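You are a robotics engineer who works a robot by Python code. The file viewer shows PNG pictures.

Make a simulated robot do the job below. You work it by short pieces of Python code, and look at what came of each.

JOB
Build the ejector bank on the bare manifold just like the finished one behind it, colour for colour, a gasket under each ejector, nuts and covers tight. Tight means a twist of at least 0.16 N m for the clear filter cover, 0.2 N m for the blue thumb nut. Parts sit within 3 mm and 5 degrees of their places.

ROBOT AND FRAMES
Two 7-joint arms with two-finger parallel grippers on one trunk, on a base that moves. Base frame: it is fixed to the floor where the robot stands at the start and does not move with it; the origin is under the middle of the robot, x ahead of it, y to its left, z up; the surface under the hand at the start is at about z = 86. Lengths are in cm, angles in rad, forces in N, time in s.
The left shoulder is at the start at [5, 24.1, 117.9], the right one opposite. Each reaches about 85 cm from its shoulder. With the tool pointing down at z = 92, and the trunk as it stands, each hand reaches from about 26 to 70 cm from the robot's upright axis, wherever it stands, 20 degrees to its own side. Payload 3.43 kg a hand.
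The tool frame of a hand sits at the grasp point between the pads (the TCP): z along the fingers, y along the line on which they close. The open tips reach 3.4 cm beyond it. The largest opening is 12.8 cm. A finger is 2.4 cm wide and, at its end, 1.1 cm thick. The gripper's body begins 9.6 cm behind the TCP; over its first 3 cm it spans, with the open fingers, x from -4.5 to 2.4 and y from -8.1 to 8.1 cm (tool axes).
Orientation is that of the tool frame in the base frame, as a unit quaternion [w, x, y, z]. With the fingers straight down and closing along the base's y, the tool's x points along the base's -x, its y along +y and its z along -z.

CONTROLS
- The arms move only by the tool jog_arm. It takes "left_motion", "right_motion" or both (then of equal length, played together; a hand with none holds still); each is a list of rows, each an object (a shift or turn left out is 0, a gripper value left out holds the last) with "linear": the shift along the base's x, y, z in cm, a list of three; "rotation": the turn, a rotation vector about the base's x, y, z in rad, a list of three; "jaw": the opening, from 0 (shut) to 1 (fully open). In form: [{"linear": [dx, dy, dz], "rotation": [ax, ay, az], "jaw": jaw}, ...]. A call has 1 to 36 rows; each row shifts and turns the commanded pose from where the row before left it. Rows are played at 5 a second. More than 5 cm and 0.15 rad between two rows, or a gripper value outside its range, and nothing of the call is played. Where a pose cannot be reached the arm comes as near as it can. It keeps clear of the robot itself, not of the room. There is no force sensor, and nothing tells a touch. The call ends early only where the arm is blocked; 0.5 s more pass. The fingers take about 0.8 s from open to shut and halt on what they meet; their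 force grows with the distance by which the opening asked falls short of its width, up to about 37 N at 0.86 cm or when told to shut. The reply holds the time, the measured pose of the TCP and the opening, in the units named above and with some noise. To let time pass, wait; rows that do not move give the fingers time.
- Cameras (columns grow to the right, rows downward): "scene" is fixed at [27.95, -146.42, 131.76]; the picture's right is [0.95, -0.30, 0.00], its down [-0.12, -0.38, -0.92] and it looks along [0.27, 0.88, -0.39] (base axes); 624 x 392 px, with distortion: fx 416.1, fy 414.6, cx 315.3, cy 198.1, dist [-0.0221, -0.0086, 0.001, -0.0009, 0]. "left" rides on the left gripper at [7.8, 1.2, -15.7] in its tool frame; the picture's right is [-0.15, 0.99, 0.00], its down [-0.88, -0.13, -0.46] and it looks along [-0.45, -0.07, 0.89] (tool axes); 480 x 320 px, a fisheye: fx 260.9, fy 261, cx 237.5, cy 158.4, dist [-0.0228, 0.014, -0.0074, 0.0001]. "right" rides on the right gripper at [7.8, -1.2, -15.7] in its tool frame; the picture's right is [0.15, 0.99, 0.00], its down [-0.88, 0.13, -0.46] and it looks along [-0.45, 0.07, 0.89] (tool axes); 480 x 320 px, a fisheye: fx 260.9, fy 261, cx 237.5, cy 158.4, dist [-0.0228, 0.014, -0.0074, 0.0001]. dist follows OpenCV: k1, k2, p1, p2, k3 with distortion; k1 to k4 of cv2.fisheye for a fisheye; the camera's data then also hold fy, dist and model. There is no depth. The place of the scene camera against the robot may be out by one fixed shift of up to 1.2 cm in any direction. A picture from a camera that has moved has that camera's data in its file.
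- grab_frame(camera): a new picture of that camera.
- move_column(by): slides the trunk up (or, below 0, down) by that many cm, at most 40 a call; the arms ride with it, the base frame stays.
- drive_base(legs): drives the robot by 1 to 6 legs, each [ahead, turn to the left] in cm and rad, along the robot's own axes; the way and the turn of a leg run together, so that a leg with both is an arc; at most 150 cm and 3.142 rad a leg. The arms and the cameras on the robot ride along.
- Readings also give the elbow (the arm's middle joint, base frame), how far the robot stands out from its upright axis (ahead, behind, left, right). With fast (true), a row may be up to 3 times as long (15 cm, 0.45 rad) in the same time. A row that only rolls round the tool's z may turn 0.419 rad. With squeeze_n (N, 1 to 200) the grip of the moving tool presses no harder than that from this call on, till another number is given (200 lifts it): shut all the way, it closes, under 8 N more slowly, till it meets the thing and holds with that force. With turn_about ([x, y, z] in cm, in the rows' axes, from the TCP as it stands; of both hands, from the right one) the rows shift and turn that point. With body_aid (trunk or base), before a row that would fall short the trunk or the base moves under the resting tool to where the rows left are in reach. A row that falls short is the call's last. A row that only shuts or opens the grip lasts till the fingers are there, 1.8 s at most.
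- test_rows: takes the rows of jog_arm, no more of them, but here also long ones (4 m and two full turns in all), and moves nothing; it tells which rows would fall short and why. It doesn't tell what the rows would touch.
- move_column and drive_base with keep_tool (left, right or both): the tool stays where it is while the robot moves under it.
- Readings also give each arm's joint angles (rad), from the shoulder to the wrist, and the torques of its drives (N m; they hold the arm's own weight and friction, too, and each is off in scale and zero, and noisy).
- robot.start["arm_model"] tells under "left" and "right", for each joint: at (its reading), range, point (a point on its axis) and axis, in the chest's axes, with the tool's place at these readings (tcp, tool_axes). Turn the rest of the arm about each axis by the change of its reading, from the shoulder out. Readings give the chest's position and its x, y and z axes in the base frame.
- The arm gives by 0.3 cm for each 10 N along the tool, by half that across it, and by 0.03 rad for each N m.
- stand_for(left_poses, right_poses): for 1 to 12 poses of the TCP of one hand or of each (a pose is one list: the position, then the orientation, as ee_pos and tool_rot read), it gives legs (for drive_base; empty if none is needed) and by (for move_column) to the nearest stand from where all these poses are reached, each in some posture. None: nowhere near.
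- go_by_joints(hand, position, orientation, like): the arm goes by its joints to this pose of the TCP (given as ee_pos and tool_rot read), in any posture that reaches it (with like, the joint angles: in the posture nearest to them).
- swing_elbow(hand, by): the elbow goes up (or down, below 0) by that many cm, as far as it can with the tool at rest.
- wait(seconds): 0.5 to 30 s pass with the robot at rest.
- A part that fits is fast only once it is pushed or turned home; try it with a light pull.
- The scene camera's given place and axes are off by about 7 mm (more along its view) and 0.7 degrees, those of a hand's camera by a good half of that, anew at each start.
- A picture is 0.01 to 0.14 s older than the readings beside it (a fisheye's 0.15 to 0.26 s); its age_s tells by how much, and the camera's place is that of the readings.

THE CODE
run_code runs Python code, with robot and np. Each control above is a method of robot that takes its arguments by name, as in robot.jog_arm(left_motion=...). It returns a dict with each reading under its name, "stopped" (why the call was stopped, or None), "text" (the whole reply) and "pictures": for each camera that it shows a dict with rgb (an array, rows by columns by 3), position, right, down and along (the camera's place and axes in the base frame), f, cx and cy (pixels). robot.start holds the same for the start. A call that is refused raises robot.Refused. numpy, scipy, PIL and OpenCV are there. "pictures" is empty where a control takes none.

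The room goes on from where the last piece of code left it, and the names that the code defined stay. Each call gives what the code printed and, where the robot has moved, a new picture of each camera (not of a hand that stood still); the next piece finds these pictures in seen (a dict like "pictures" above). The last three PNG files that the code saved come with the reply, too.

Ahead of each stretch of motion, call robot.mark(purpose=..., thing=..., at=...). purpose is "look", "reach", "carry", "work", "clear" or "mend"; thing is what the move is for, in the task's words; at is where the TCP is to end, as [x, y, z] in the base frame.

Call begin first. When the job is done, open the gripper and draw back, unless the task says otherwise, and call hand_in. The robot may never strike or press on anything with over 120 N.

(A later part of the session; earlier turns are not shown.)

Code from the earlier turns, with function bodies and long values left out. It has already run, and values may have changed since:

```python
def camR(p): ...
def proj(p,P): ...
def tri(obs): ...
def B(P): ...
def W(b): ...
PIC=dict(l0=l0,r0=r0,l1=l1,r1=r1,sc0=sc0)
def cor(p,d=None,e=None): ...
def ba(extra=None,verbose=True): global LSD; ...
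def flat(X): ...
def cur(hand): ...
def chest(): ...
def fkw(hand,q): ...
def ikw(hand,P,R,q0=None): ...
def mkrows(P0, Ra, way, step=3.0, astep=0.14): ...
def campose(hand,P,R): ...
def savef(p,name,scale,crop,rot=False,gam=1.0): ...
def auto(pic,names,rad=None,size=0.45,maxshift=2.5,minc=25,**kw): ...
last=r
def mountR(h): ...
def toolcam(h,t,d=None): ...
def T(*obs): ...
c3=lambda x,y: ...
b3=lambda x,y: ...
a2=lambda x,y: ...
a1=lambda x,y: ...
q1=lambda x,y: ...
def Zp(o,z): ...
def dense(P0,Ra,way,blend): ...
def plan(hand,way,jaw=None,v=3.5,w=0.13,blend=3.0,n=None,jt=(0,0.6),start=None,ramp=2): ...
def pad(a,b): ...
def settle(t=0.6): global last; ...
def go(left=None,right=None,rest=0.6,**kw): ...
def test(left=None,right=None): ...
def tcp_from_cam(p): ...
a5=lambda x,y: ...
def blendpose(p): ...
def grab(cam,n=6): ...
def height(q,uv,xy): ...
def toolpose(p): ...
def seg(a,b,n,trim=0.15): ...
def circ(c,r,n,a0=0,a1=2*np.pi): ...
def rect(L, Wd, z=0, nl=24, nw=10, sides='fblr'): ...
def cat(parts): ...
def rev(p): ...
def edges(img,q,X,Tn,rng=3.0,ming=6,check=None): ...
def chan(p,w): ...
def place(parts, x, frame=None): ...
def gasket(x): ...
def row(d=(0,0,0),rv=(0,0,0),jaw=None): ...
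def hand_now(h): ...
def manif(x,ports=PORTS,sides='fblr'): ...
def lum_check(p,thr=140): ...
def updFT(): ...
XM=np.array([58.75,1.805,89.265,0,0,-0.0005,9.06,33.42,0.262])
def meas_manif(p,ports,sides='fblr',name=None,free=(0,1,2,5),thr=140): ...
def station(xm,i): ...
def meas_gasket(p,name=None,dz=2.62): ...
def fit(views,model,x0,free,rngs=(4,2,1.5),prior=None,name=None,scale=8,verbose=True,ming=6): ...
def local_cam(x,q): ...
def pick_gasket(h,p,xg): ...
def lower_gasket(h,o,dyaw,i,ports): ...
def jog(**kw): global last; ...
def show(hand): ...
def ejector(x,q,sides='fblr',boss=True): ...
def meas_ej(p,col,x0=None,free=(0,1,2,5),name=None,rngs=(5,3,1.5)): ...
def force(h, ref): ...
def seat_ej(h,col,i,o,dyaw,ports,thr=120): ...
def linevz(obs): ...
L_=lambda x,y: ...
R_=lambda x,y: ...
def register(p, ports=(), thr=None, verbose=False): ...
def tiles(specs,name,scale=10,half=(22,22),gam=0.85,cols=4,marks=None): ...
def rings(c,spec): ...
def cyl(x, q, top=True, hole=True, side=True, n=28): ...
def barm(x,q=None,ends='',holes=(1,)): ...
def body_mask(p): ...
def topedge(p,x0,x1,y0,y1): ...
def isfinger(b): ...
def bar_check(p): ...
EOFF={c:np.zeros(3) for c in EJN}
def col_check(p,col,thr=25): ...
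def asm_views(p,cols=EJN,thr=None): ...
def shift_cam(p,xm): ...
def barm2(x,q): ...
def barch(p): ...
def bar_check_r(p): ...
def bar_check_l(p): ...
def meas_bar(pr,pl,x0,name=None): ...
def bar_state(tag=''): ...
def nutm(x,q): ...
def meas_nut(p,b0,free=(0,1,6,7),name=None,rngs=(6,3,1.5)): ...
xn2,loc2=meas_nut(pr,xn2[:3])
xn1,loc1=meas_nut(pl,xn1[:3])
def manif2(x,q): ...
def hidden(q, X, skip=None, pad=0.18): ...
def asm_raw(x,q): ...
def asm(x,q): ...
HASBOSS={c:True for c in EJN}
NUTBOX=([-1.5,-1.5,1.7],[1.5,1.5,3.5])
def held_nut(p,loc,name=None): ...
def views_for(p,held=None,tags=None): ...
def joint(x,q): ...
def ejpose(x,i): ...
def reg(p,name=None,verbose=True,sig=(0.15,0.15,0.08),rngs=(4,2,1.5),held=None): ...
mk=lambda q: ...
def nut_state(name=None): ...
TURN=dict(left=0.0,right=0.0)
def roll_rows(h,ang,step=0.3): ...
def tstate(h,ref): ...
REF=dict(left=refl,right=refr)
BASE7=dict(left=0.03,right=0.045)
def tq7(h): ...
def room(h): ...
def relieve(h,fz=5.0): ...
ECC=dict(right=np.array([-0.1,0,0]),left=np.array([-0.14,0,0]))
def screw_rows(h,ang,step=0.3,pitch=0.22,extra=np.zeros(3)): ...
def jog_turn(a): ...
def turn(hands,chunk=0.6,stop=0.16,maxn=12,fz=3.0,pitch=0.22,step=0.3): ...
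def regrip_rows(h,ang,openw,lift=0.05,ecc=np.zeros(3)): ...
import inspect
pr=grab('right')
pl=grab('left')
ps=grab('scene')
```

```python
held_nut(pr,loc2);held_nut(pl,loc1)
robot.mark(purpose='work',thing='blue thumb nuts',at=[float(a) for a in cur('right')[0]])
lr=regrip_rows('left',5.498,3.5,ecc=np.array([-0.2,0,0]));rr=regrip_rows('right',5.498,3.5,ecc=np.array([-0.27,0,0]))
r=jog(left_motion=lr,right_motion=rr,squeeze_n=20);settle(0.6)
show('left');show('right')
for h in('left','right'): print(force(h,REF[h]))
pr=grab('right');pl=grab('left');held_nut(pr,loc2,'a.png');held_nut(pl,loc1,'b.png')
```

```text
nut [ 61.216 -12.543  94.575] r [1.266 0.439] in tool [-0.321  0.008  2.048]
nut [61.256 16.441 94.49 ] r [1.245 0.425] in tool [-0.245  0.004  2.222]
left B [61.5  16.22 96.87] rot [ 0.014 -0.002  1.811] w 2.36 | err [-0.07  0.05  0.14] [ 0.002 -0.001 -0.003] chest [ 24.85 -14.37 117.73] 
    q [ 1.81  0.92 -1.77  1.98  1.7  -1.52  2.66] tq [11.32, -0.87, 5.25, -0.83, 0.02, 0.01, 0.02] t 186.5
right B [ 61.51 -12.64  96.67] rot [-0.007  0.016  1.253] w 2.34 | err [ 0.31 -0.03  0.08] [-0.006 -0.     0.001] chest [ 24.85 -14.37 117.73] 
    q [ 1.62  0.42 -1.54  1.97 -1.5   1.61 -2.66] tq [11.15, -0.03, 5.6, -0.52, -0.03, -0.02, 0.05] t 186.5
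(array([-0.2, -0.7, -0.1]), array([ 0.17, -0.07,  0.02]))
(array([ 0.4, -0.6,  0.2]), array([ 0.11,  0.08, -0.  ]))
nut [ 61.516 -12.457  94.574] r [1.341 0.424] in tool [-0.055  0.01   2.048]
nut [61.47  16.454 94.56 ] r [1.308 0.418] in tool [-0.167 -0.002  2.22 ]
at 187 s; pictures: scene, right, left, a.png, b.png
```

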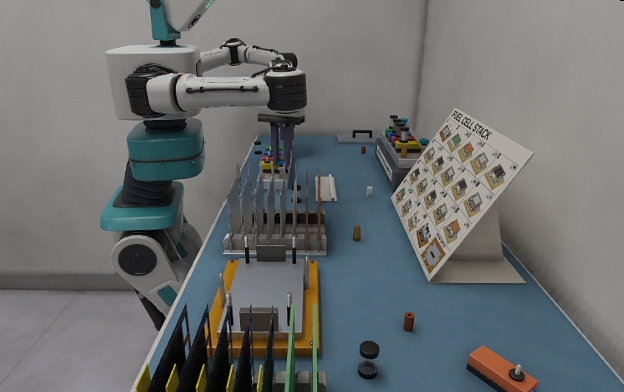

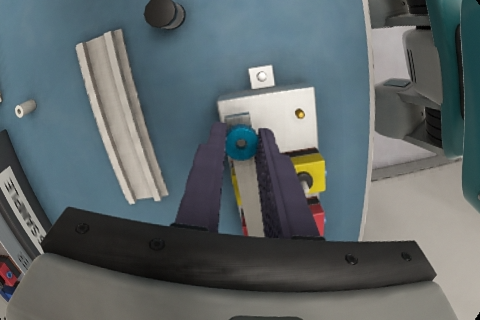

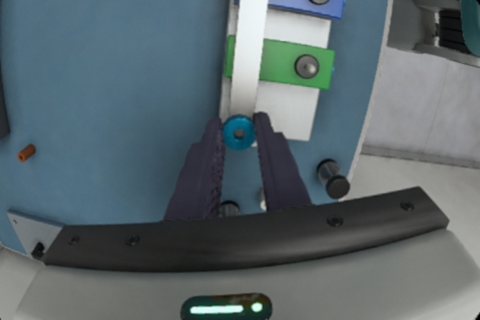

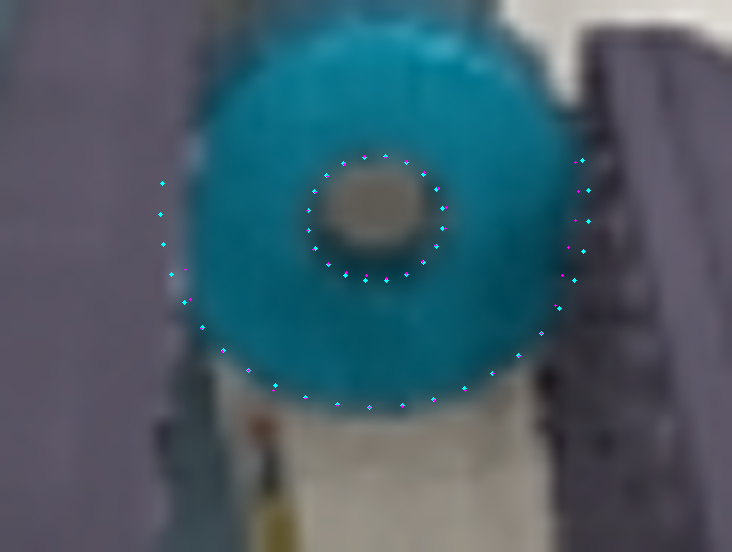

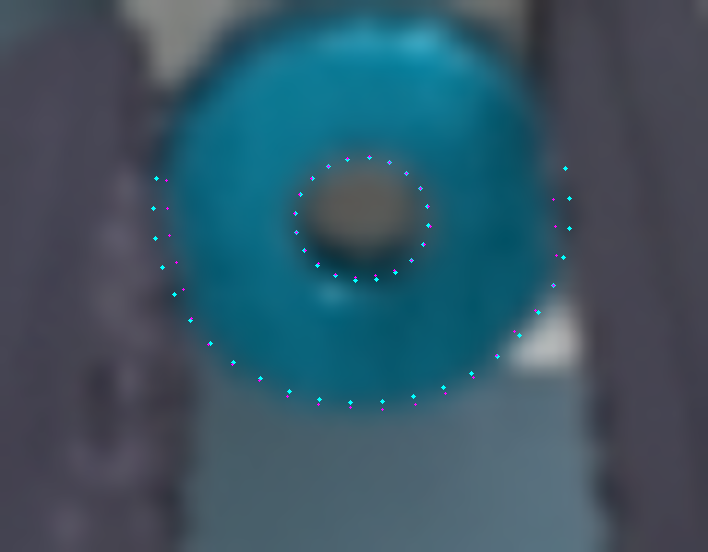

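```python
ECC['right']=np.array([-0.05,0,0]);ECC['left']=np.array([-0.12,0,0])
turn(['left','right'],chunk=0.9,step=0.3,pitch=0.125,maxn=7)
```

```text
left turned 17.79 z 96.86 q7 1.768 tq7 -0.07 w 2.36 (array([ 3. , -3.3, -1.5]), array([ 0.25, -0.01,  0.11]))
right turned 17.73 z 96.51 q7 -1.756 tq7 0.12 w 2.34 (array([ 3.3, -0.2,  2.6]), array([0.03, 0.23, 0.07]))
left turned 18.69 z 96.52 q7 0.866 tq7 0.02 w 2.36 (array([ 2.1, -0.1,  2.4]), array([0.16, 0.34, 0.02]))
right turned 18.63 z 96.55 q7 -0.85 tq7 0.1 w 2.34 (array([ 3. , -4.7,  3.4]), array([-0.13,  0.26,  0.05]))
left turned 19.59 z 96.5 q7 -0.049 tq7 0.0 w 2.36 (array([ 0. , -2. ,  4.5]), array([0.15, 0.27, 0.04]))
right turned 19.53 z 96.51 q7 0.056 tq7 0.1 w 2.34 (array([ 1.1, -6.4,  3.8]), array([0.18, 0.17, 0.05]))
left turned 20.49 z 96.62 q7 -0.958 tq7 0.08 w 2.36 (array([-1.4, -2.7,  1.9]), array([ 0.04,  0.03, -0.04]))
right turned 20.43 z 96.38 q7 0.96 tq7 0.04 w 2.34 (array([-3.4, -5.1,  4.3]), array([ 0.23,  0.05, -0.01]))
left turned 21.39 z 96.6 q7 -1.854 tq7 -0.01 w 2.36 (array([-2.5, -1.6,  2.1]), array([ 0.09, -0.07,  0.05]))
right turned 21.33 z 96.35 q7 1.857 tq7 0.03 w 2.34 (array([-4.4,  1.8,  1.9]), array([ 0.04, -0.27, -0.02]))
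left turned 22.29 z 96.58 q7 -2.745 tq7 -0.02 w 2.36 (array([-2.4, -0.8,  1.5]), array([0.06, 0.08, 0.06]))
right turned 22.23 z 96.39 q7 2.747 tq7 0.1 w 2.34 (array([-1.5,  4.4,  1.3]), array([-0.01,  0.01,  0.05]))
left turned 22.47 z 96.58 q7 -2.927 tq7 -0.04 w 2.36 (array([-0.5,  0.8,  4.8]), array([0.16, 0.25, 0.08]))
right turned 22.41 z 96.39 q7 2.93 tq7 0.09 w 2.34 (array([-2.3,  3.2,  2. ]), array([ 0.23, -0.15,  0.04]))
at 193 s; pictures: scene, right, left
```

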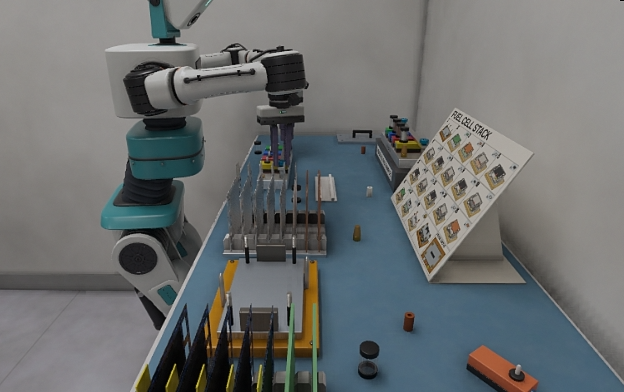

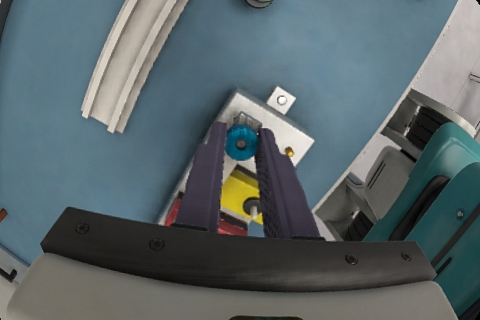

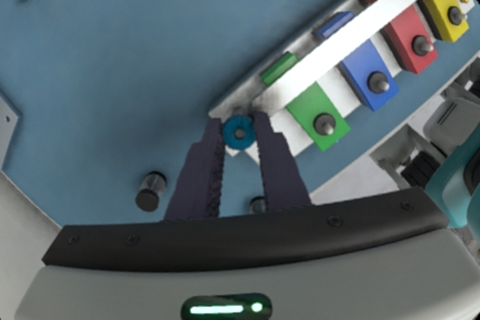

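```python
settle(0.5)
pr0,pl0=pr,pl
pr=grab('right',10);pl=grab('left',10)
PIC['r30']=pr0;PIC['r31']=pr;PIC['l17']=pl0;PIC['l18']=pl
held_nut(pr,loc2);held_nut(pl,loc1)
def tl(p,loc):
    Pt,Rt=toolpose(p);return (p,Pt+Rt@loc)
tiles([tl(PIC['r29'],loc2),tl(pr0,loc2),tl(pr,loc2),tl(PIC['l16'],loc1),tl(pl0,loc1),tl(pl,loc1)],'a.png',scale=11,half=(22,22),cols=3,gam=0.7)
print(loc1,loc2)
```

```text
nut [ 61.322 -12.514  94.266] r [1.282 0.43 ] in tool [-0.103  0.021  2.048]
nut [61.364 16.414 94.422] r [1.237 0.415] in tool [-0.186  0.004  2.22 ]
tile origin 219 121
tile origin 219 121
tile origin 219 121
tile origin 217 111
tile origin 217 111
tile origin 217 111
[-0.073  0.022  2.219] [ 0.037 -0.012  2.049]
at 194 s; pictures: scene, a.png
```

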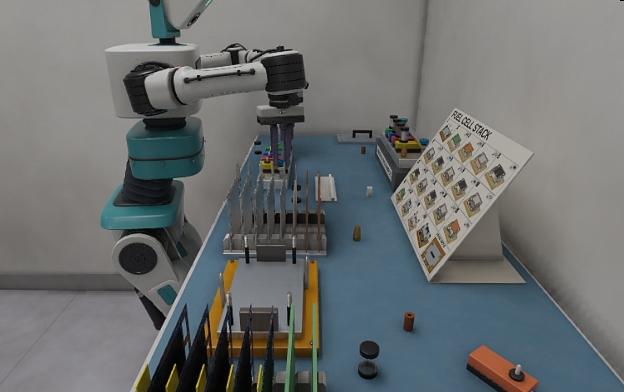

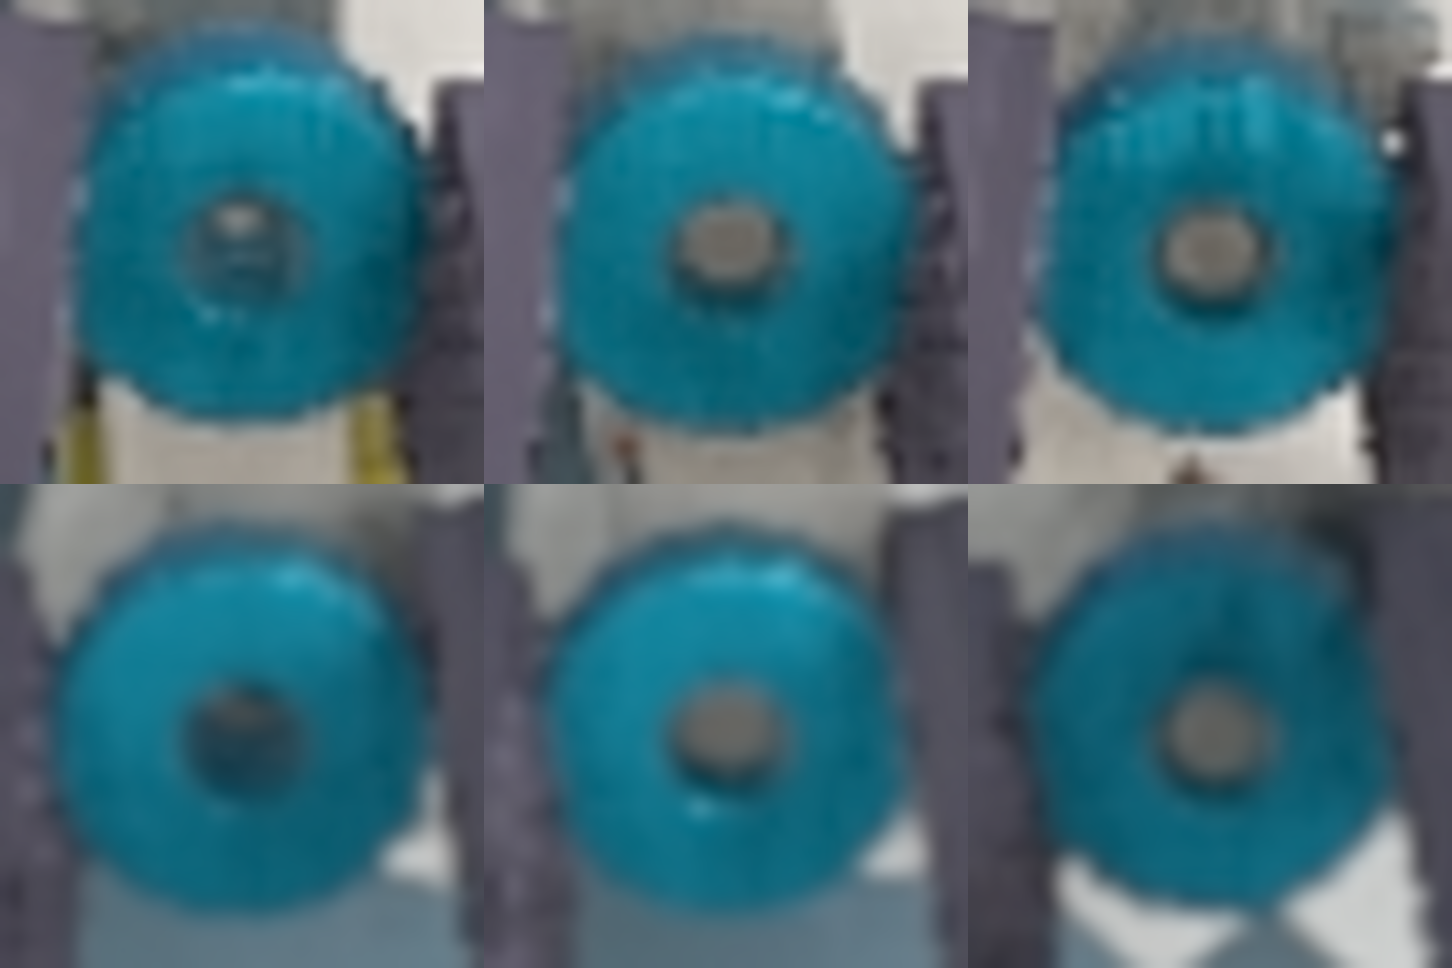

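```python
lr=regrip_rows('left',5.498,3.5,ecc=np.array([-0.15,0,0]));rr=regrip_rows('right',5.498,3.5,ecc=np.array([-0.1,0,0]))
r=jog(left_motion=lr,right_motion=rr,squeeze_n=20)
show('left');show('right')
for h in('left','right'): print(force(h,REF[h]))
pr=grab('right');pl=grab('left');PIC['r32']=pr;PIC['l19']=pl
for h,p,l in(('right',pr,loc2),('left',pl,loc1)):
    b=held_nut(p,l);Pt,Rt=toolpose(p);e=Rt.T@(W(b)-Pt);ECC[h]=np.array([0.7*e[0],0,0])
if r['stopped'] is None and abs(last['left_width']-2.35)<0.15 and abs(last['right_width']-2.35)<0.15:
    turn(['left','right'],chunk=0.9,step=0.3,pitch=0.11,maxn=6)
```

```text
left B [61.44 16.34 96.48] rot [0.017 0.009 1.719] w 2.34 | err [-0.09  0.08 -0.12] [ 0.003  0.    -0.008] chest [ 24.69 -14.3  117.84] 
    q [ 1.78  0.93 -1.75  1.97  1.7  -1.52  2.56] tq [10.68, -0.33, 5.14, 0.17, 0.43, -0.34, 0.06] t 199.5
right B [ 61.49 -12.67  96.32] rot [-0.008  0.012  1.166] w 2.36 | err [ 0.34 -0.1  -0.09] [-0.002  0.    -0.001] chest [ 24.69 -14.3  117.84] 
    q [ 1.61  0.42 -1.54  1.98 -1.52  1.61 -2.56] tq [11.17, -1.07, 5.28, 0.23, 0.46, -0.02, 0.1] t 199.5
(array([ 3.4, -0.5, -0.6]), array([ 0.13,  0.22, -0.02]))
(array([ 3.1, -0.9,  0.2]), array([0.28, 0.25, 0.04]))
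nut [ 61.52  -12.481  94.195] r [1.352 0.429] in tool [-0.11   0.023  2.047]
nut [61.469 16.506 94.36 ] r [1.311 0.424] in tool [-0.078  0.009  2.219]
left turned 23.37 z 96.46 q7 1.677 tq7 -0.04 w 2.33 (array([2.7, 0.1, 1.2]), array([0.05, 0.02, 0.08]))
right turned 23.31 z 96.26 q7 -1.672 tq7 0.12 w 2.36 (array([ 3.9, -5.7,  2.8]), array([0.07, 0.11, 0.07]))
left turned 24.27 z 96.63 q7 0.78 tq7 -0.04 w 2.37 (array([ 2.9, -2.5,  2.1]), array([ 0.14, -0.13,  0.08]))
right turned 24.21 z 96.21 q7 -0.77 tq7 0.15 w 2.35 (array([ 3.5, -6.7,  2.2]), array([-0.13,  0.19,  0.1 ]))
left turned 25.17 z 96.61 q7 -0.119 tq7 -0.1 w 2.37 (array([ 2.5, -2.1,  1.5]), array([0.03, 0.21, 0.14]))
right turned 25.11 z 96.23 q7 0.126 tq7 0.19 w 2.35 (array([-0.2, -6.4,  1.3]), array([0.02, 0.19, 0.14]))
left turned 26.07 z 96.53 q7 -1.037 tq7 -0.13 w 2.37 (array([-0.4, -2.4,  2.4]), array([0.1 , 0.52, 0.16]))
right turned 26.01 z 96.29 q7 1.03 tq7 0.26 w 2.36 (array([-2.3, -5.7,  3.3]), array([0.29, 0.05, 0.21]))
at 204 s; pictures: scene, right, left
```

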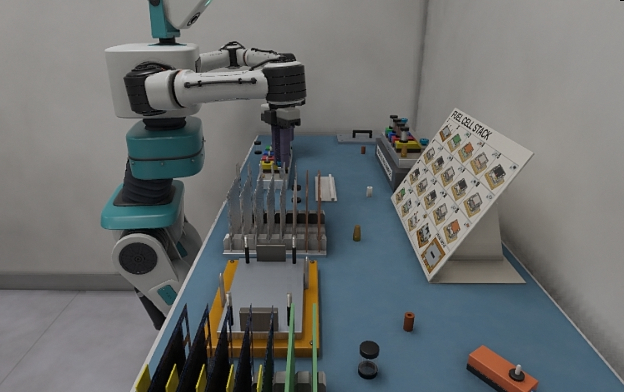

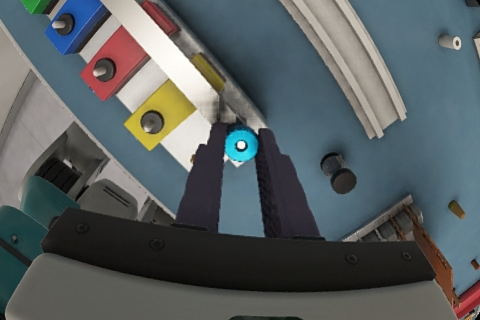

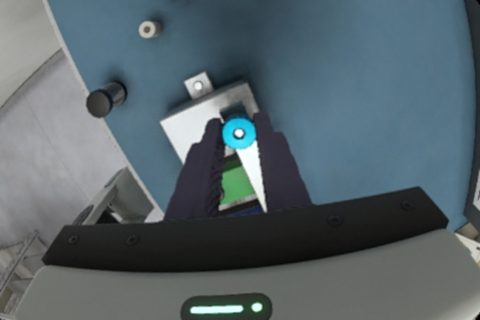

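```python
def avgtq(n=8):
    # several readings at rest (pictures only, nothing moves)
    o={h:[] for h in('left','right')}
    for i in range(n):
        r=robot.grab_frame(camera='scene')
        for h in o:
            if h+'_joint torques' in r: o[h].append(r[h+'_joint torques'])
    return {h:np.mean(o[h],0) if o[h] else None for h in o}
print(avgtq(4))
turn(['left','right'],chunk=0.45,step=0.225,pitch=0.1,maxn=4,stop=0.36)
```

```text
{'left': None, 'right': None}
left turned 26.52 z 96.58 q7 -1.485 tq7 -0.11 w 2.45 (array([2.4, 0.1, 2.7]), array([0.2 , 0.51, 0.14]))
right turned 26.46 z 96.24 q7 1.484 tq7 0.33 w 2.47 (array([-1.1, -0.8,  3.1]), array([-0.08,  0.11,  0.28]))
left turned 26.97 z 96.45 q7 -1.95 tq7 0.16 w 2.4 (array([-0.7, -0.4,  0.3]), array([ 0.32,  0.36, -0.13]))
right turned 26.91 z 96.2 q7 1.939 tq7 0.11 w 2.47 (array([-2.6, -2. ,  3.1]), array([ 0.34, -0.1 ,  0.06]))
left turned 27.42 z 96.48 q7 -2.391 tq7 -0.13 w 2.41 (array([ 2.9, -1.3,  1.6]), array([0.48, 0.18, 0.16]))
right turned 27.36 z 96.22 q7 2.388 tq7 0.25 w 2.42 (array([-1.9, -1.5,  3.6]), array([ 0.2 , -0.07,  0.2 ]))
left turned 27.87 z 96.41 q7 -2.841 tq7 0.05 w 2.47 (array([-0.4,  0. ,  2.5]), array([-0.02,  0.3 , -0.01]))
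right turned 27.81 z 96.18 q7 2.831 tq7 0.04 w 2.5 (array([-3.5, -0.8,  2.8]), array([ 0.24, -0.16, -0.01]))
at 208 s; pictures: scene, right, left
```

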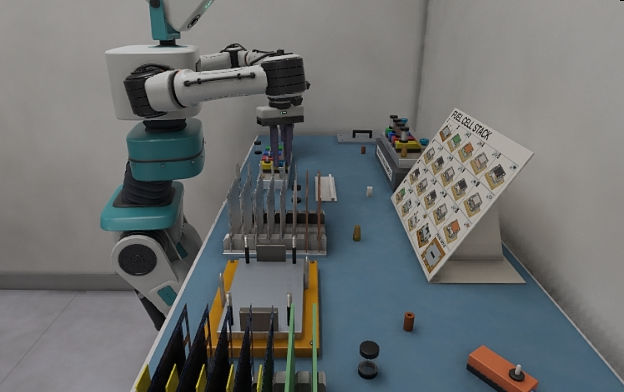

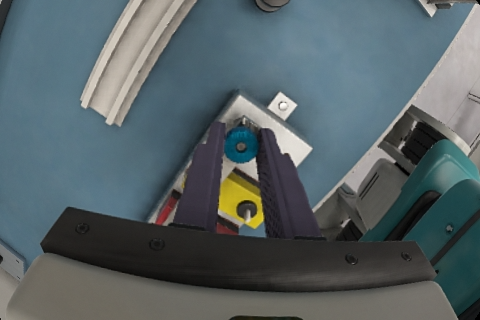

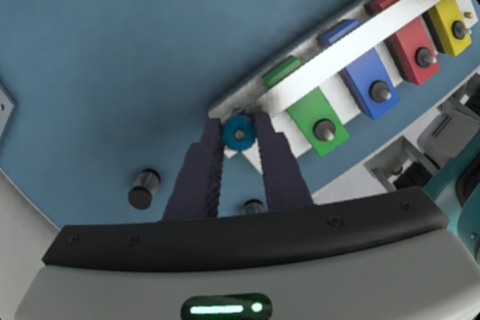

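```python
pr=grab('right');pl=grab('left');PIC['r33']=pr;PIC['l20']=pl
ec={}
for h,p,l in(('right',pr,loc2),('left',pl,loc1)):
    b=held_nut(p,l);Pt,Rt=toolpose(p);e=Rt.T@(W(b)-Pt);ec[h]=np.array([0.8*e[0],0,0])
lr=regrip_rows('left',0.39+3*0.785,3.5,lift=0.1,ecc=ec['left']);rr=regrip_rows('right',0.39+3*0.785,3.5,lift=0.1,ecc=ec['right'])
r=jog(left_motion=lr,right_motion=rr,squeeze_n=200)
show('left');show('right')
for h in('left','right'): print(force(h,REF[h]))
pr=grab('right');pl=grab('left')
for h,p,l in(('right',pr,loc2),('left',pl,loc1)):
    b=held_nut(p,l);Pt,Rt=toolpose(p);e=Rt.T@(W(b)-Pt);ECC[h]=np.array([0.7*e[0],0,0])
turn(['left','right'],chunk=0.25,step=0.125,pitch=0.1,maxn=3,stop=0.34)
```

```text
nut [ 61.163 -12.499  94.14 ] r [1.3   0.438] in tool [-0.313  0.034  2.045]
nut [61.265 16.407 94.206] r [1.268 0.432] in tool [-0.239 -0.009  2.219]
left B [61.48 16.24 96.59] rot [-0.015  0.015 -0.929] w 2.39 | err [-0.06 -0.08  0.11] [-0.004  0.002 -0.   ] chest [ 24.87 -14.26 117.33] 
    q [ 1.76  0.94 -1.71  1.96  1.7  -1.54 -0.1 ] tq [11.27, -0.53, 5.39, -0.88, 0.32, -0.05, -0.07] t 211.9
right B [ 61.32 -12.55  96.17] rot [ 0.002 -0.011 -1.493] w 2.38 | err [ 0.22  0.02 -0.08] [ 0.001 -0.003 -0.005] chest [ 24.87 -14.26 117.33] 
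    q [ 1.67  0.42 -1.6   1.99 -1.49  1.55  0.1 ] tq [10.6, -0.17, 5.59, -0.38, 0.61, -0.17, 0.02] t 211.9
(array([ 0.4, -1.2, -1. ]), array([ 0.44, -0.21,  0.1 ]))
(array([ 1.4, -0.6, -0. ]), array([ 0.09, -0.33, -0.03]))
nut [ 61.586 -13.041  94.055] r [1.317 0.449] in tool [-0.454  0.105  2.053]
nut [61.597 16.099 94.349] r [1.256 0.422] in tool [-0.257 -0.001  2.218]
left turned 28.12 z 96.58 q7 -0.337 tq7 -0.22 w 2.48 (array([ 0. , -0.6,  1.8]), array([0.35, 0.08, 0.25]))
right turned 28.06 z 96.17 q7 0.326 tq7 0.62 w 2.38 (array([ 1.7, -1.8,  0.3]), array([0.17, 0.06, 0.57]))
left turned 28.37 z 96.58 q7 -0.581 tq7 -0.32 w 2.48 (array([ 0.3, -3.9, -0.3]), array([0.26, 0.16, 0.35]))
at 214 s; pictures: scene, right, left
```

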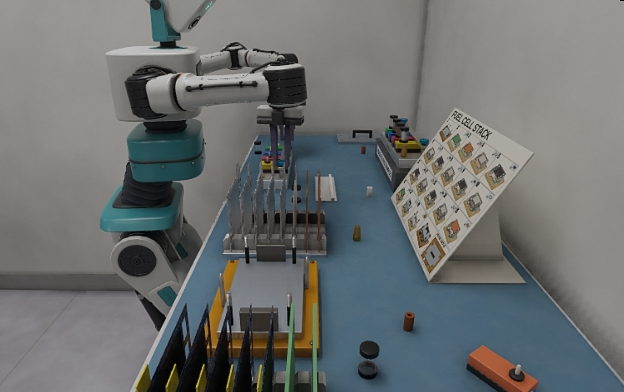

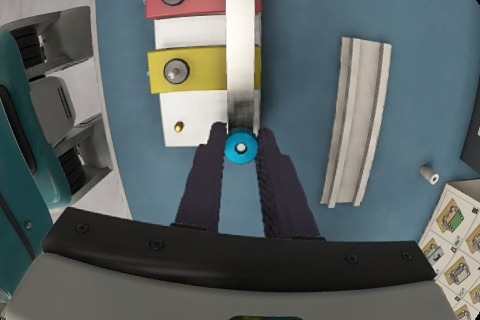

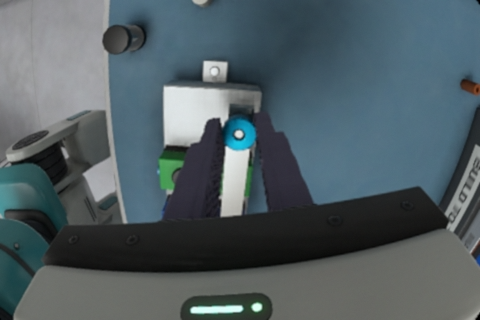

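```python
for i in range(2):
    settle(0.5);print(tq7('left'),tq7('right'),last['left_width'],last['right_width'])
pr=grab('right');pl=grab('left');PIC['r34']=pr;PIC['l21']=pl
savef(pr,'a.png',3,(0,0,480,320));savef(pl,'b.png',3,(0,0,480,320))
print(XM,EOFF,HASBOSS,NUTBOX)
```

```text
0.25 0.365 2.48 2.37
0.19 0.375 2.48 2.37
[58.75   1.805 89.265  0.     0.    -0.001  9.06  33.42   0.262] {'yellow': array([0.009, 0.007, 0.003]), 'red': array([0.032, 0.057, 0.003]), 'blue': array([-0.019, -0.038, -0.   ]), 'green': array([0.052, 0.074, 0.005])} {'yellow': True, 'red': True, 'blue': True, 'green': True} ([-1.5, -1.5, 1.7], [1.5, 1.5, 3.5])
at 215 s; pictures: scene, a.png, b.png
```

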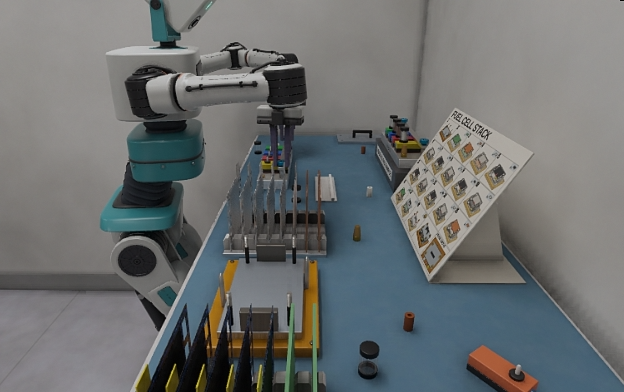

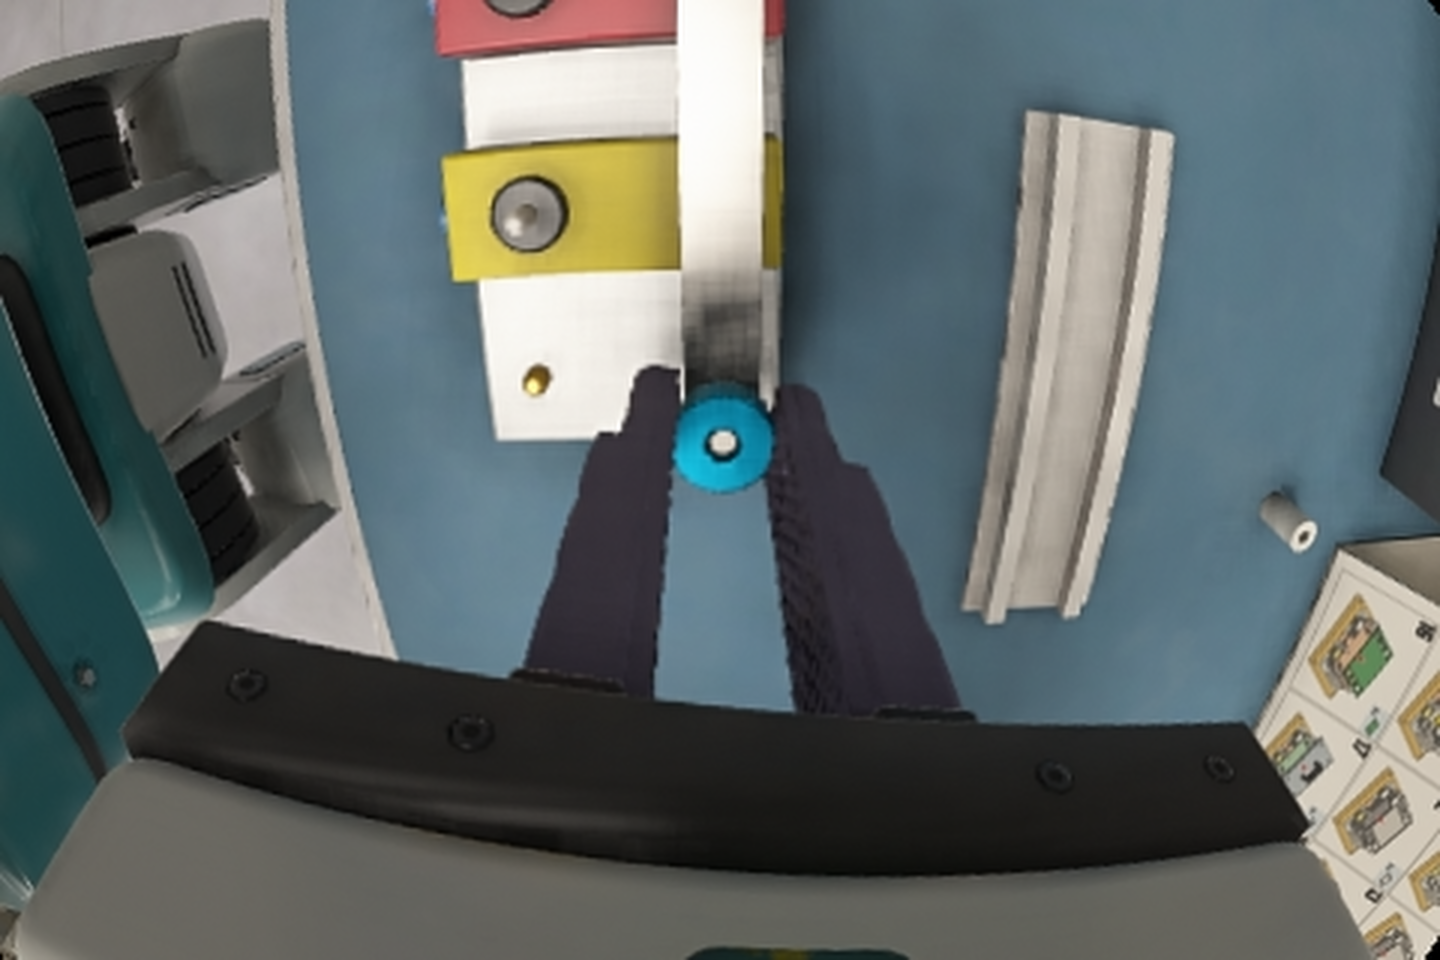

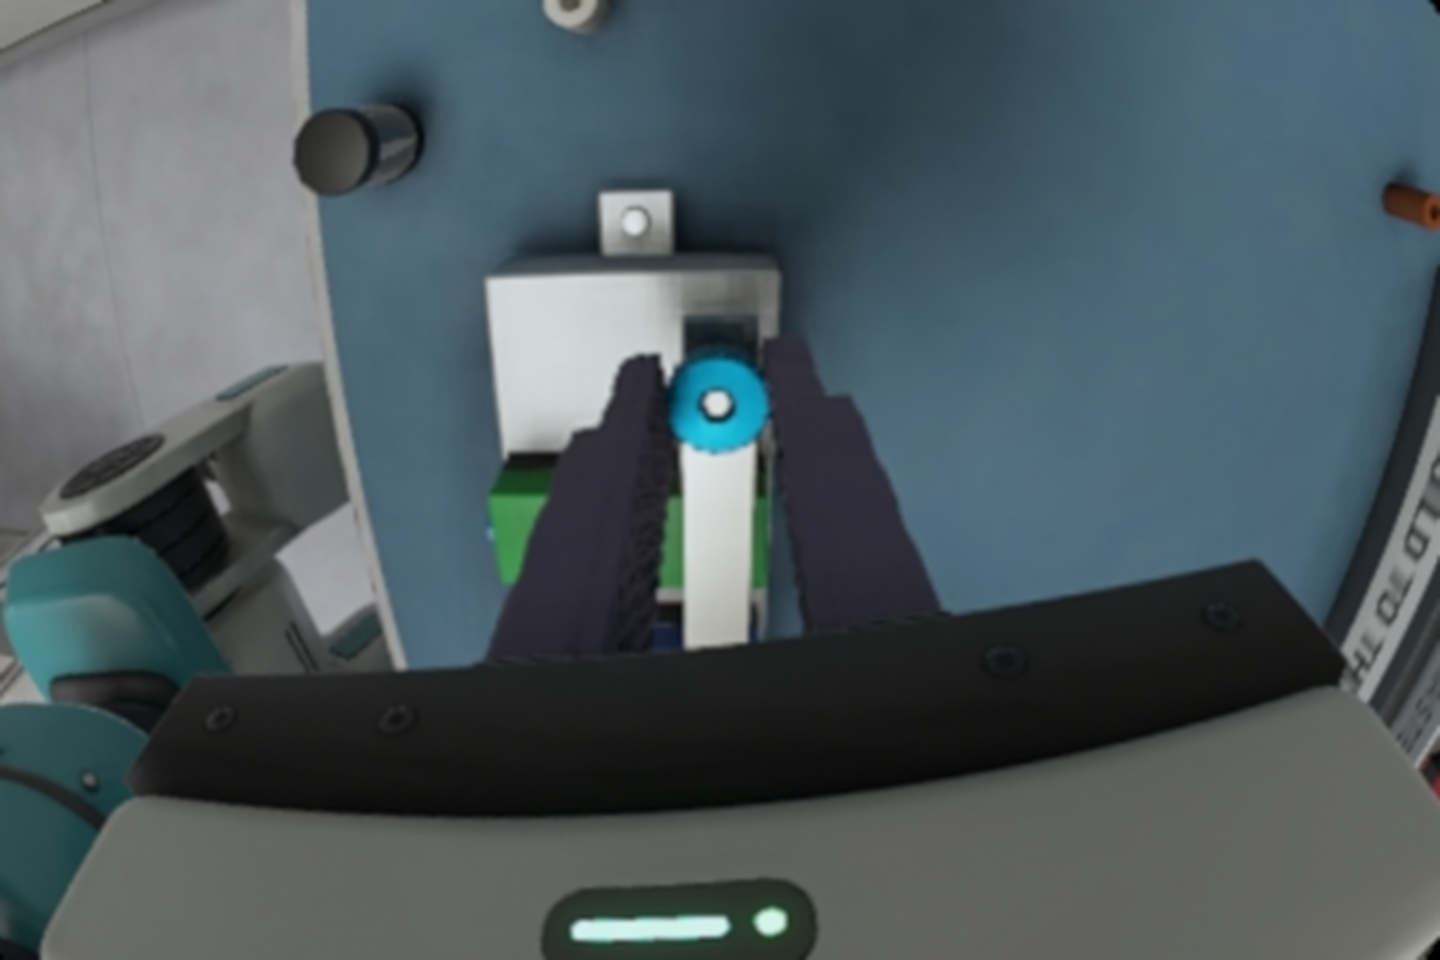

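```python
for k in ['r34','r33','r32','r31','r30']:
    print(k);reg(PIC[k],held=NUTBOX)
print({k:(B(toolpose(p)[0]).round(1).tolist()) for k,p in PIC.items() if p.get('cam') in('left','right')})
SP=np.array([55.75,-12.7,89.7])
tiles([(PIC[k],W(SP)) for k in ['r34','r33','r32','r31','r29','r18','r14','r8']],'a.png',scale=14,half=(12,12),marks=W(np.array([[55.75,-12.7,89.27],[55.75,-12.7,90.1]])) if False else np.array([W(np.array([55.75,-12.7,89.27])),W(np.array([55.75,-12.7,90.1]))]))
```

```text
r34
fit n [26, 73, 21] med 0.25 x [58.671  1.762 89.31   0.     0.     0.001  9.06  33.42   0.262]
  tool moved by reg [ 0.052  0.038 -0.045]
r33
fit n [32, 37, 10] med 0.19 x [58.492  1.873 89.292  0.     0.    -0.     9.06  33.42   0.262]
  tool moved by reg [ 0.255 -0.069 -0.027]
r32
fit n [32, 47, 17] med 0.20 x [58.718  1.88  89.268  0.     0.    -0.001  9.06  33.42   0.262]
  tool moved by reg [ 0.042 -0.073 -0.003]
r31
fit n [30, 27, 6] med 0.22 x [58.567  1.873 89.28   0.     0.     0.005  9.06  33.42   0.262]
  tool moved by reg [ 0.109 -0.082 -0.015]
r30
fit n [33, 40, 9] med 0.17 x [58.708  1.952 89.405  0.     0.    -0.     9.06  33.42   0.262]
  tool moved by reg [ 0.038 -0.148 -0.14 ]
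{'l0': [33.7, 15.9, 118.4], 'r0': [45.8, -22.2, 113.5], 'l1': [60.2, -2.5, 118.3], 'r1': [67.6, -41.6, 113.5], 'r2': [70.0, -38.7, 122.0], 'r3': [80.2, -17.9, 117.9], 'r4': [80.1, -17.9, 118.0], 'r5': [74.6, -21.9, 95.3], 'l2': [74.0, 26.3, 98.5], 'r6': [74.6, -21.9, 90.6], 'r8': [58.6, -7.3, 94.2], 'r12': [74.5, -16.8, 92.4], 'l3': [74.7, 26.0, 90.2], 'r14': [58.6, -1.2, 93.8], 'r16': [74.4, -11.6, 92.3], 'r18': [58.6, 4.8, 93.8], 'r20': [75.8, 2.6, 90.2], 'r22': [58.7, 4.9, 94.9], 'l5': [58.9, -7.2, 94.9], 'r24': [76.5, -32.0, 97.1], 'l6': [74.6, -6.4, 92.3], 'l8': [58.9, 10.7, 93.7], 'l9': [83.1, 15.3, 90.2], 'l10': [58.5, 10.9, 95.0], 'l11': [63.0, 46.3, 90.1], 'l12': [58.5, -1.3, 94.6], 'l13': [61.1, 27.9, 103.0], 'r25': [76.5, -32.2, 89.4], 'r26': [76.6, -32.1, 91.4], 'r27': [61.4, -3.7, 98.0], 'l14': [61.1, 27.8, 102.9], 'l15': [70.1, 39.7, 89.6], 'r28': [77.3, -57.6, 89.7], 'l16': [61.7, 16.3, 98.0], 'r29': [61.3, -12.8, 98.1], 'r27b': [61.4, -3.7, 98.0], 'r30': [61.6, -12.6, 96.5], 'r31': [61.5, -12.7, 96.3], 'l17': [61.5, 16.3, 96.8], 'l18': [61.5, 16.3, 96.6], 'r32': [61.5, -12.6, 96.2], 'l19': [61.5, 16.4, 96.6], 'r33': [61.6, -12.8, 96.2], 'l20': [61.5, 16.3, 96.4], 'r34': [61.5, -12.6, 96.1], 'l21': [61.4, 16.2, 96.6]}
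tile origin 165 114
tile origin 276 147
tile origin 290 97
tile origin 279 139
tile origin 284 104
tile origin 42 71
tile origin 96 74
tile origin 167 78
at 215 s; pictures: a.png
```

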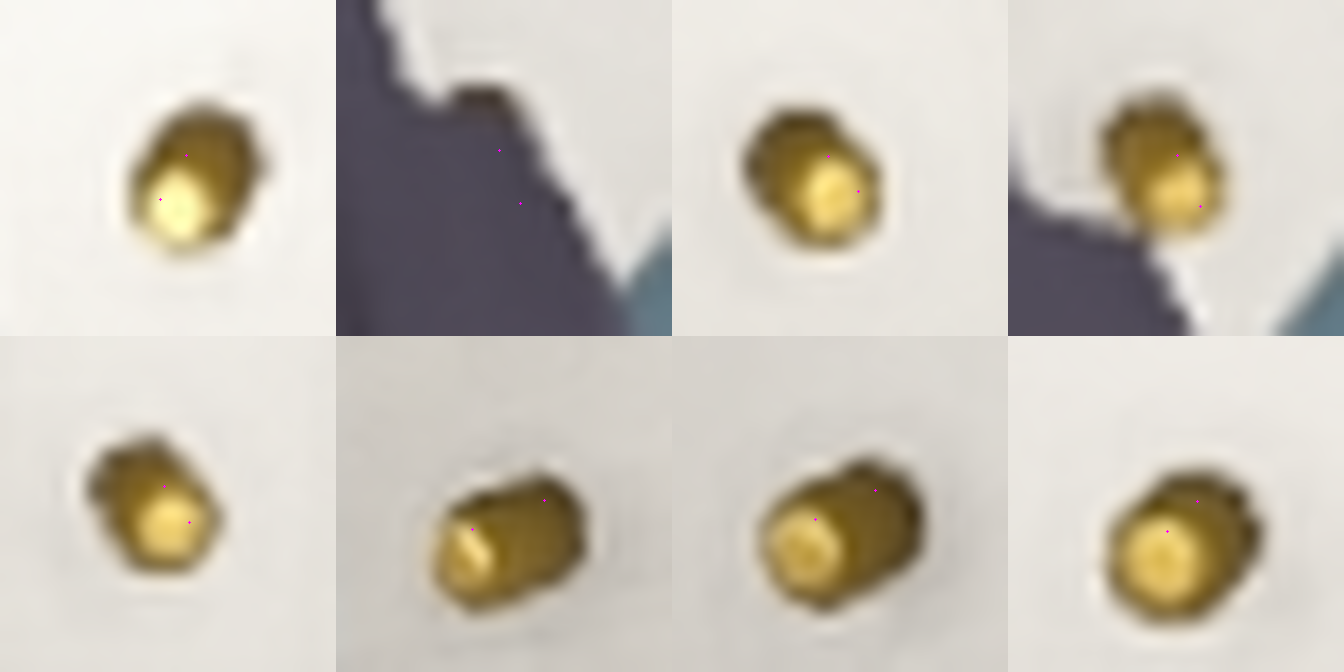

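```python
obs=[('r34',(177.2,128.4)),('r32',(300.9,110.6)),('r31',(290.9,152.4)),('r29',(295.5,116.9)),('r18',(50.9,86.5)),('r14',(104.9,88.6)),('r8',(177.4,93.4))]
X,e=tri([(cor(PIC[k]),uv) for k,uv in obs]);print(B(X),e)
SPT=B(X)
SIL=np.array([80.9,-46.25,88.0])
ks=[]
for k,p in PIC.items():
    q=cor(p);c=(W(SIL)-q['position'])@camR(q);uv=proj(q,W(SIL))[0]
    if c[2]>0 and 5<uv[0]<p['rgb'].shape[1]-5 and 5<uv[1]<p['rgb'].shape[0]-5: ks.append((round(np.linalg.norm(c),1),k,uv.round()))
print(sorted(ks))
tiles([(PIC[k],W(SIL)) for d,k,uv in sorted(ks)[:8]],'a.png',scale=8,half=(22,22))
```

```text
[ 55.917 -12.724  90.165] [array([ 0.5, -0.2]), array([ 0.3, -0.1]), array([0.2, 0.1]), array([ 0.1, -0.1]), array([-0.1, -0.3]), array([0.2, 0.1]), array([-0.1,  0.3])]
[(np.float64(24.4), 'r28', array([358., 200.])), (np.float64(24.9), 'r25', array([ 81., 183.])), (np.float64(26.3), 'r26', array([ 91., 171.])), (np.float64(30.7), 'r24', array([112., 148.])), (np.float64(32.5), 'r6', array([ 14., 168.])), (np.float64(35.4), 'r5', array([ 38., 149.])), (np.float64(46.2), 'r1', array([189., 147.])), (np.float64(51.9), 'r34', array([345., 297.])), (np.float64(53.1), 'r2', array([185., 116.])), (np.float64(54.5), 'l5', array([ 48., 266.])), (np.float64(59.1), 'l12', array([ 31., 265.])), (np.float64(62.4), 'r0', array([ 74., 190.])), (np.float64(68.7), 'l9', array([ 23., 299.])), (np.float64(69.3), 'l1', array([ 57., 165.])), (np.float64(93.8), 'l0', array([ 23., 212.])), (np.float64(96.5), 'sc0', array([362., 227.]))]
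tile origin 336 178
tile origin 59 161
tile origin 69 149
tile origin 90 126
tile origin 0 146
tile origin 16 127
tile origin 167 125
tile origin 323 275
at 215 s; pictures: a.png
```

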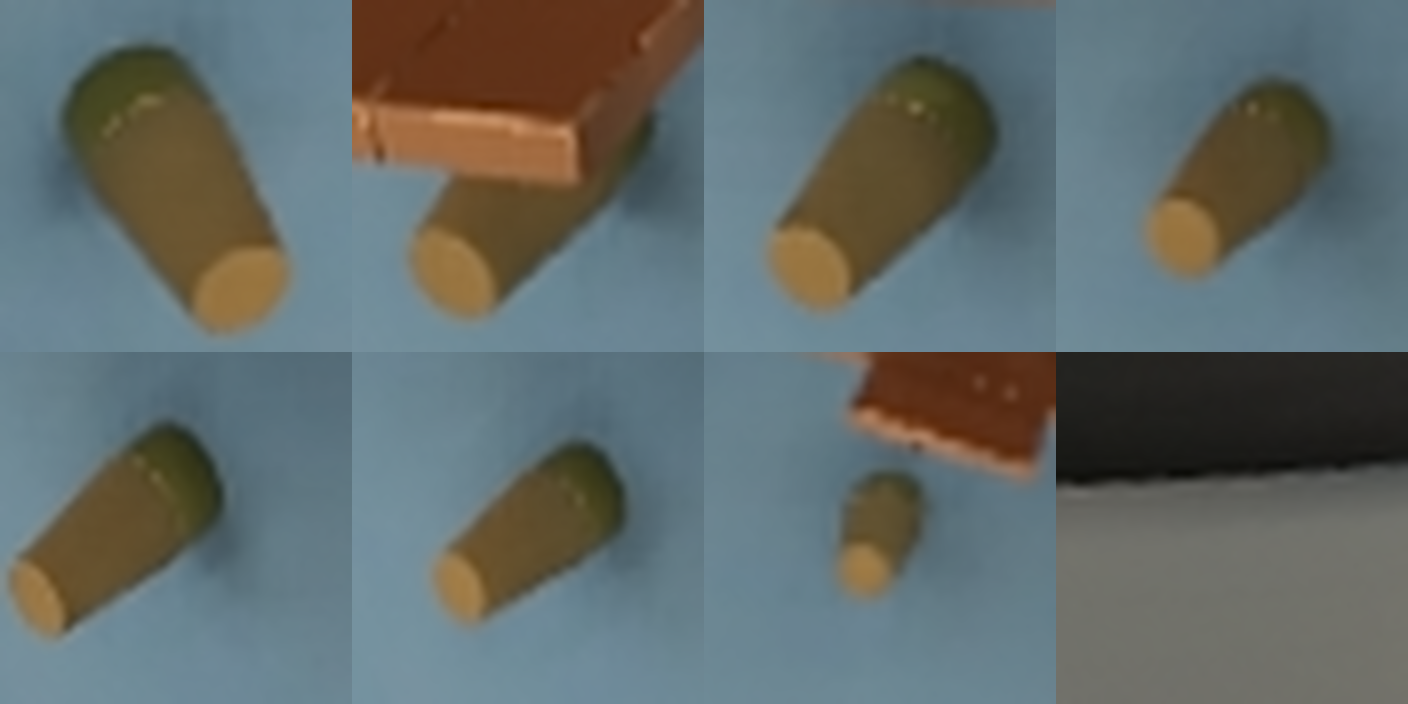

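```python
obs=[('r28',(365.5,213.75)),('r25',(71.1,194.6)),('r26',(81.75,182)),('r24',(105.4,155.25)),('r6',(4.25,176)),('r5',(28.9,156)),('r1',(186.6,151.9))]
X,e=tri([(cor(PIC[k]),uv) for k,uv in obs]);print(B(X),e);SILT=B(X)
for k in ['l21','l20','l19','l18','l17']:
    print(k);reg(PIC[k],held=NUTBOX)
def seen_in(b,n=8,cams=('left','right','scene')):
    ks=[]
    for k,p in PIC.items():
        if p['cam'] not in cams: continue
        q=cor(p);c=(W(np.array(b,float))-q['position'])@camR(q);uv=proj(q,W(np.array(b,float)))[0]
        if c[2]>0 and 5<uv[0]<p['rgb'].shape[1]-5 and 5<uv[1]<p['rgb'].shape[0]-5 and (p['cam']=='scene' or uv[1]<225 or uv[0]<40 or uv[0]>440): ks.append((round(float(np.linalg.norm(c)),1),k))
    ks=sorted(ks)[:n];print(ks);return [k for d,k in ks]
b=np.array([57.0,26.7,88.0]);ks=seen_in(b)
tiles([(PIC[k],W(b)) for k in ks],'a.png',scale=8,half=(22,22))
b=np.array([87.2,-19.7,88.0]);ks=seen_in(b)
tiles([(PIC[k],W(b)) for k in ks],'b.png',scale=8,half=(22,22))
```

```text
[ 80.928 -46.287  89.838] [array([-0.1, -1.3]), array([0.2, 0.4]), array([ 0.1, -0.3]), array([-0.3,  0.2]), array([-0.4,  0.5]), array([0.2, 0. ]), array([0.2, 0.1])]
l21
fit n [31, 24] med 0.17 x [58.594  1.544 89.277  0.     0.    -0.001  9.06  33.42   0.262]
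  tool moved by reg [ 0.146  0.262 -0.012]
l20
fit n [37, 49, 58, 49, 72] med 0.19 x [58.511  1.798 89.266  0.     0.    -0.002  9.06  33.42   0.262]
  tool moved by reg [ 0.224  0.01  -0.001]
l19
fit n [28, 74] med 0.21 x [58.613  1.925 89.19   0.     0.    -0.006  9.06  33.42   0.262]
  tool moved by reg [ 0.061 -0.105  0.075]
l18
fit n [32, 31, 55, 52, 72] med 0.18 x [58.54   1.848 89.226  0.     0.    -0.003  9.06  33.42   0.262]
  tool moved by reg [ 0.178 -0.036  0.039]
l17
fit n [28, 18, 74] med 0.26 x [58.591  1.858 89.286  0.     0.    -0.007  9.06  33.42   0.262]
  tool moved by reg [ 0.07  -0.035 -0.021]
[(24.1, 'l15'), (26.8, 'l8'), (27.8, 'l10'), (28.2, 'l11'), (30.3, 'l20'), (30.6, 'l19'), (30.7, 'l18'), (30.8, 'l17')]
tile origin 417 20
tile origin 379 60
tile origin 371 61
tile origin 427 113
tile origin 171 173
tile origin 253 173
tile origin 180 174
tile origin 245 175
[(32.2, 'r20'), (33.7, 'r24'), (36.0, 'r30'), (36.4, 'r32'), (36.5, 'r29'), (38.3, 'r34'), (46.5, 'r28'), (47.0, 'r3')]
tile origin 0 148
tile origin 309 184
tile origin 3 86
tile origin 6 104
tile origin 8 57
tile origin 408 152
tile origin 436 220
tile origin 196 55
at 215 s; pictures: a.png, b.png
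```

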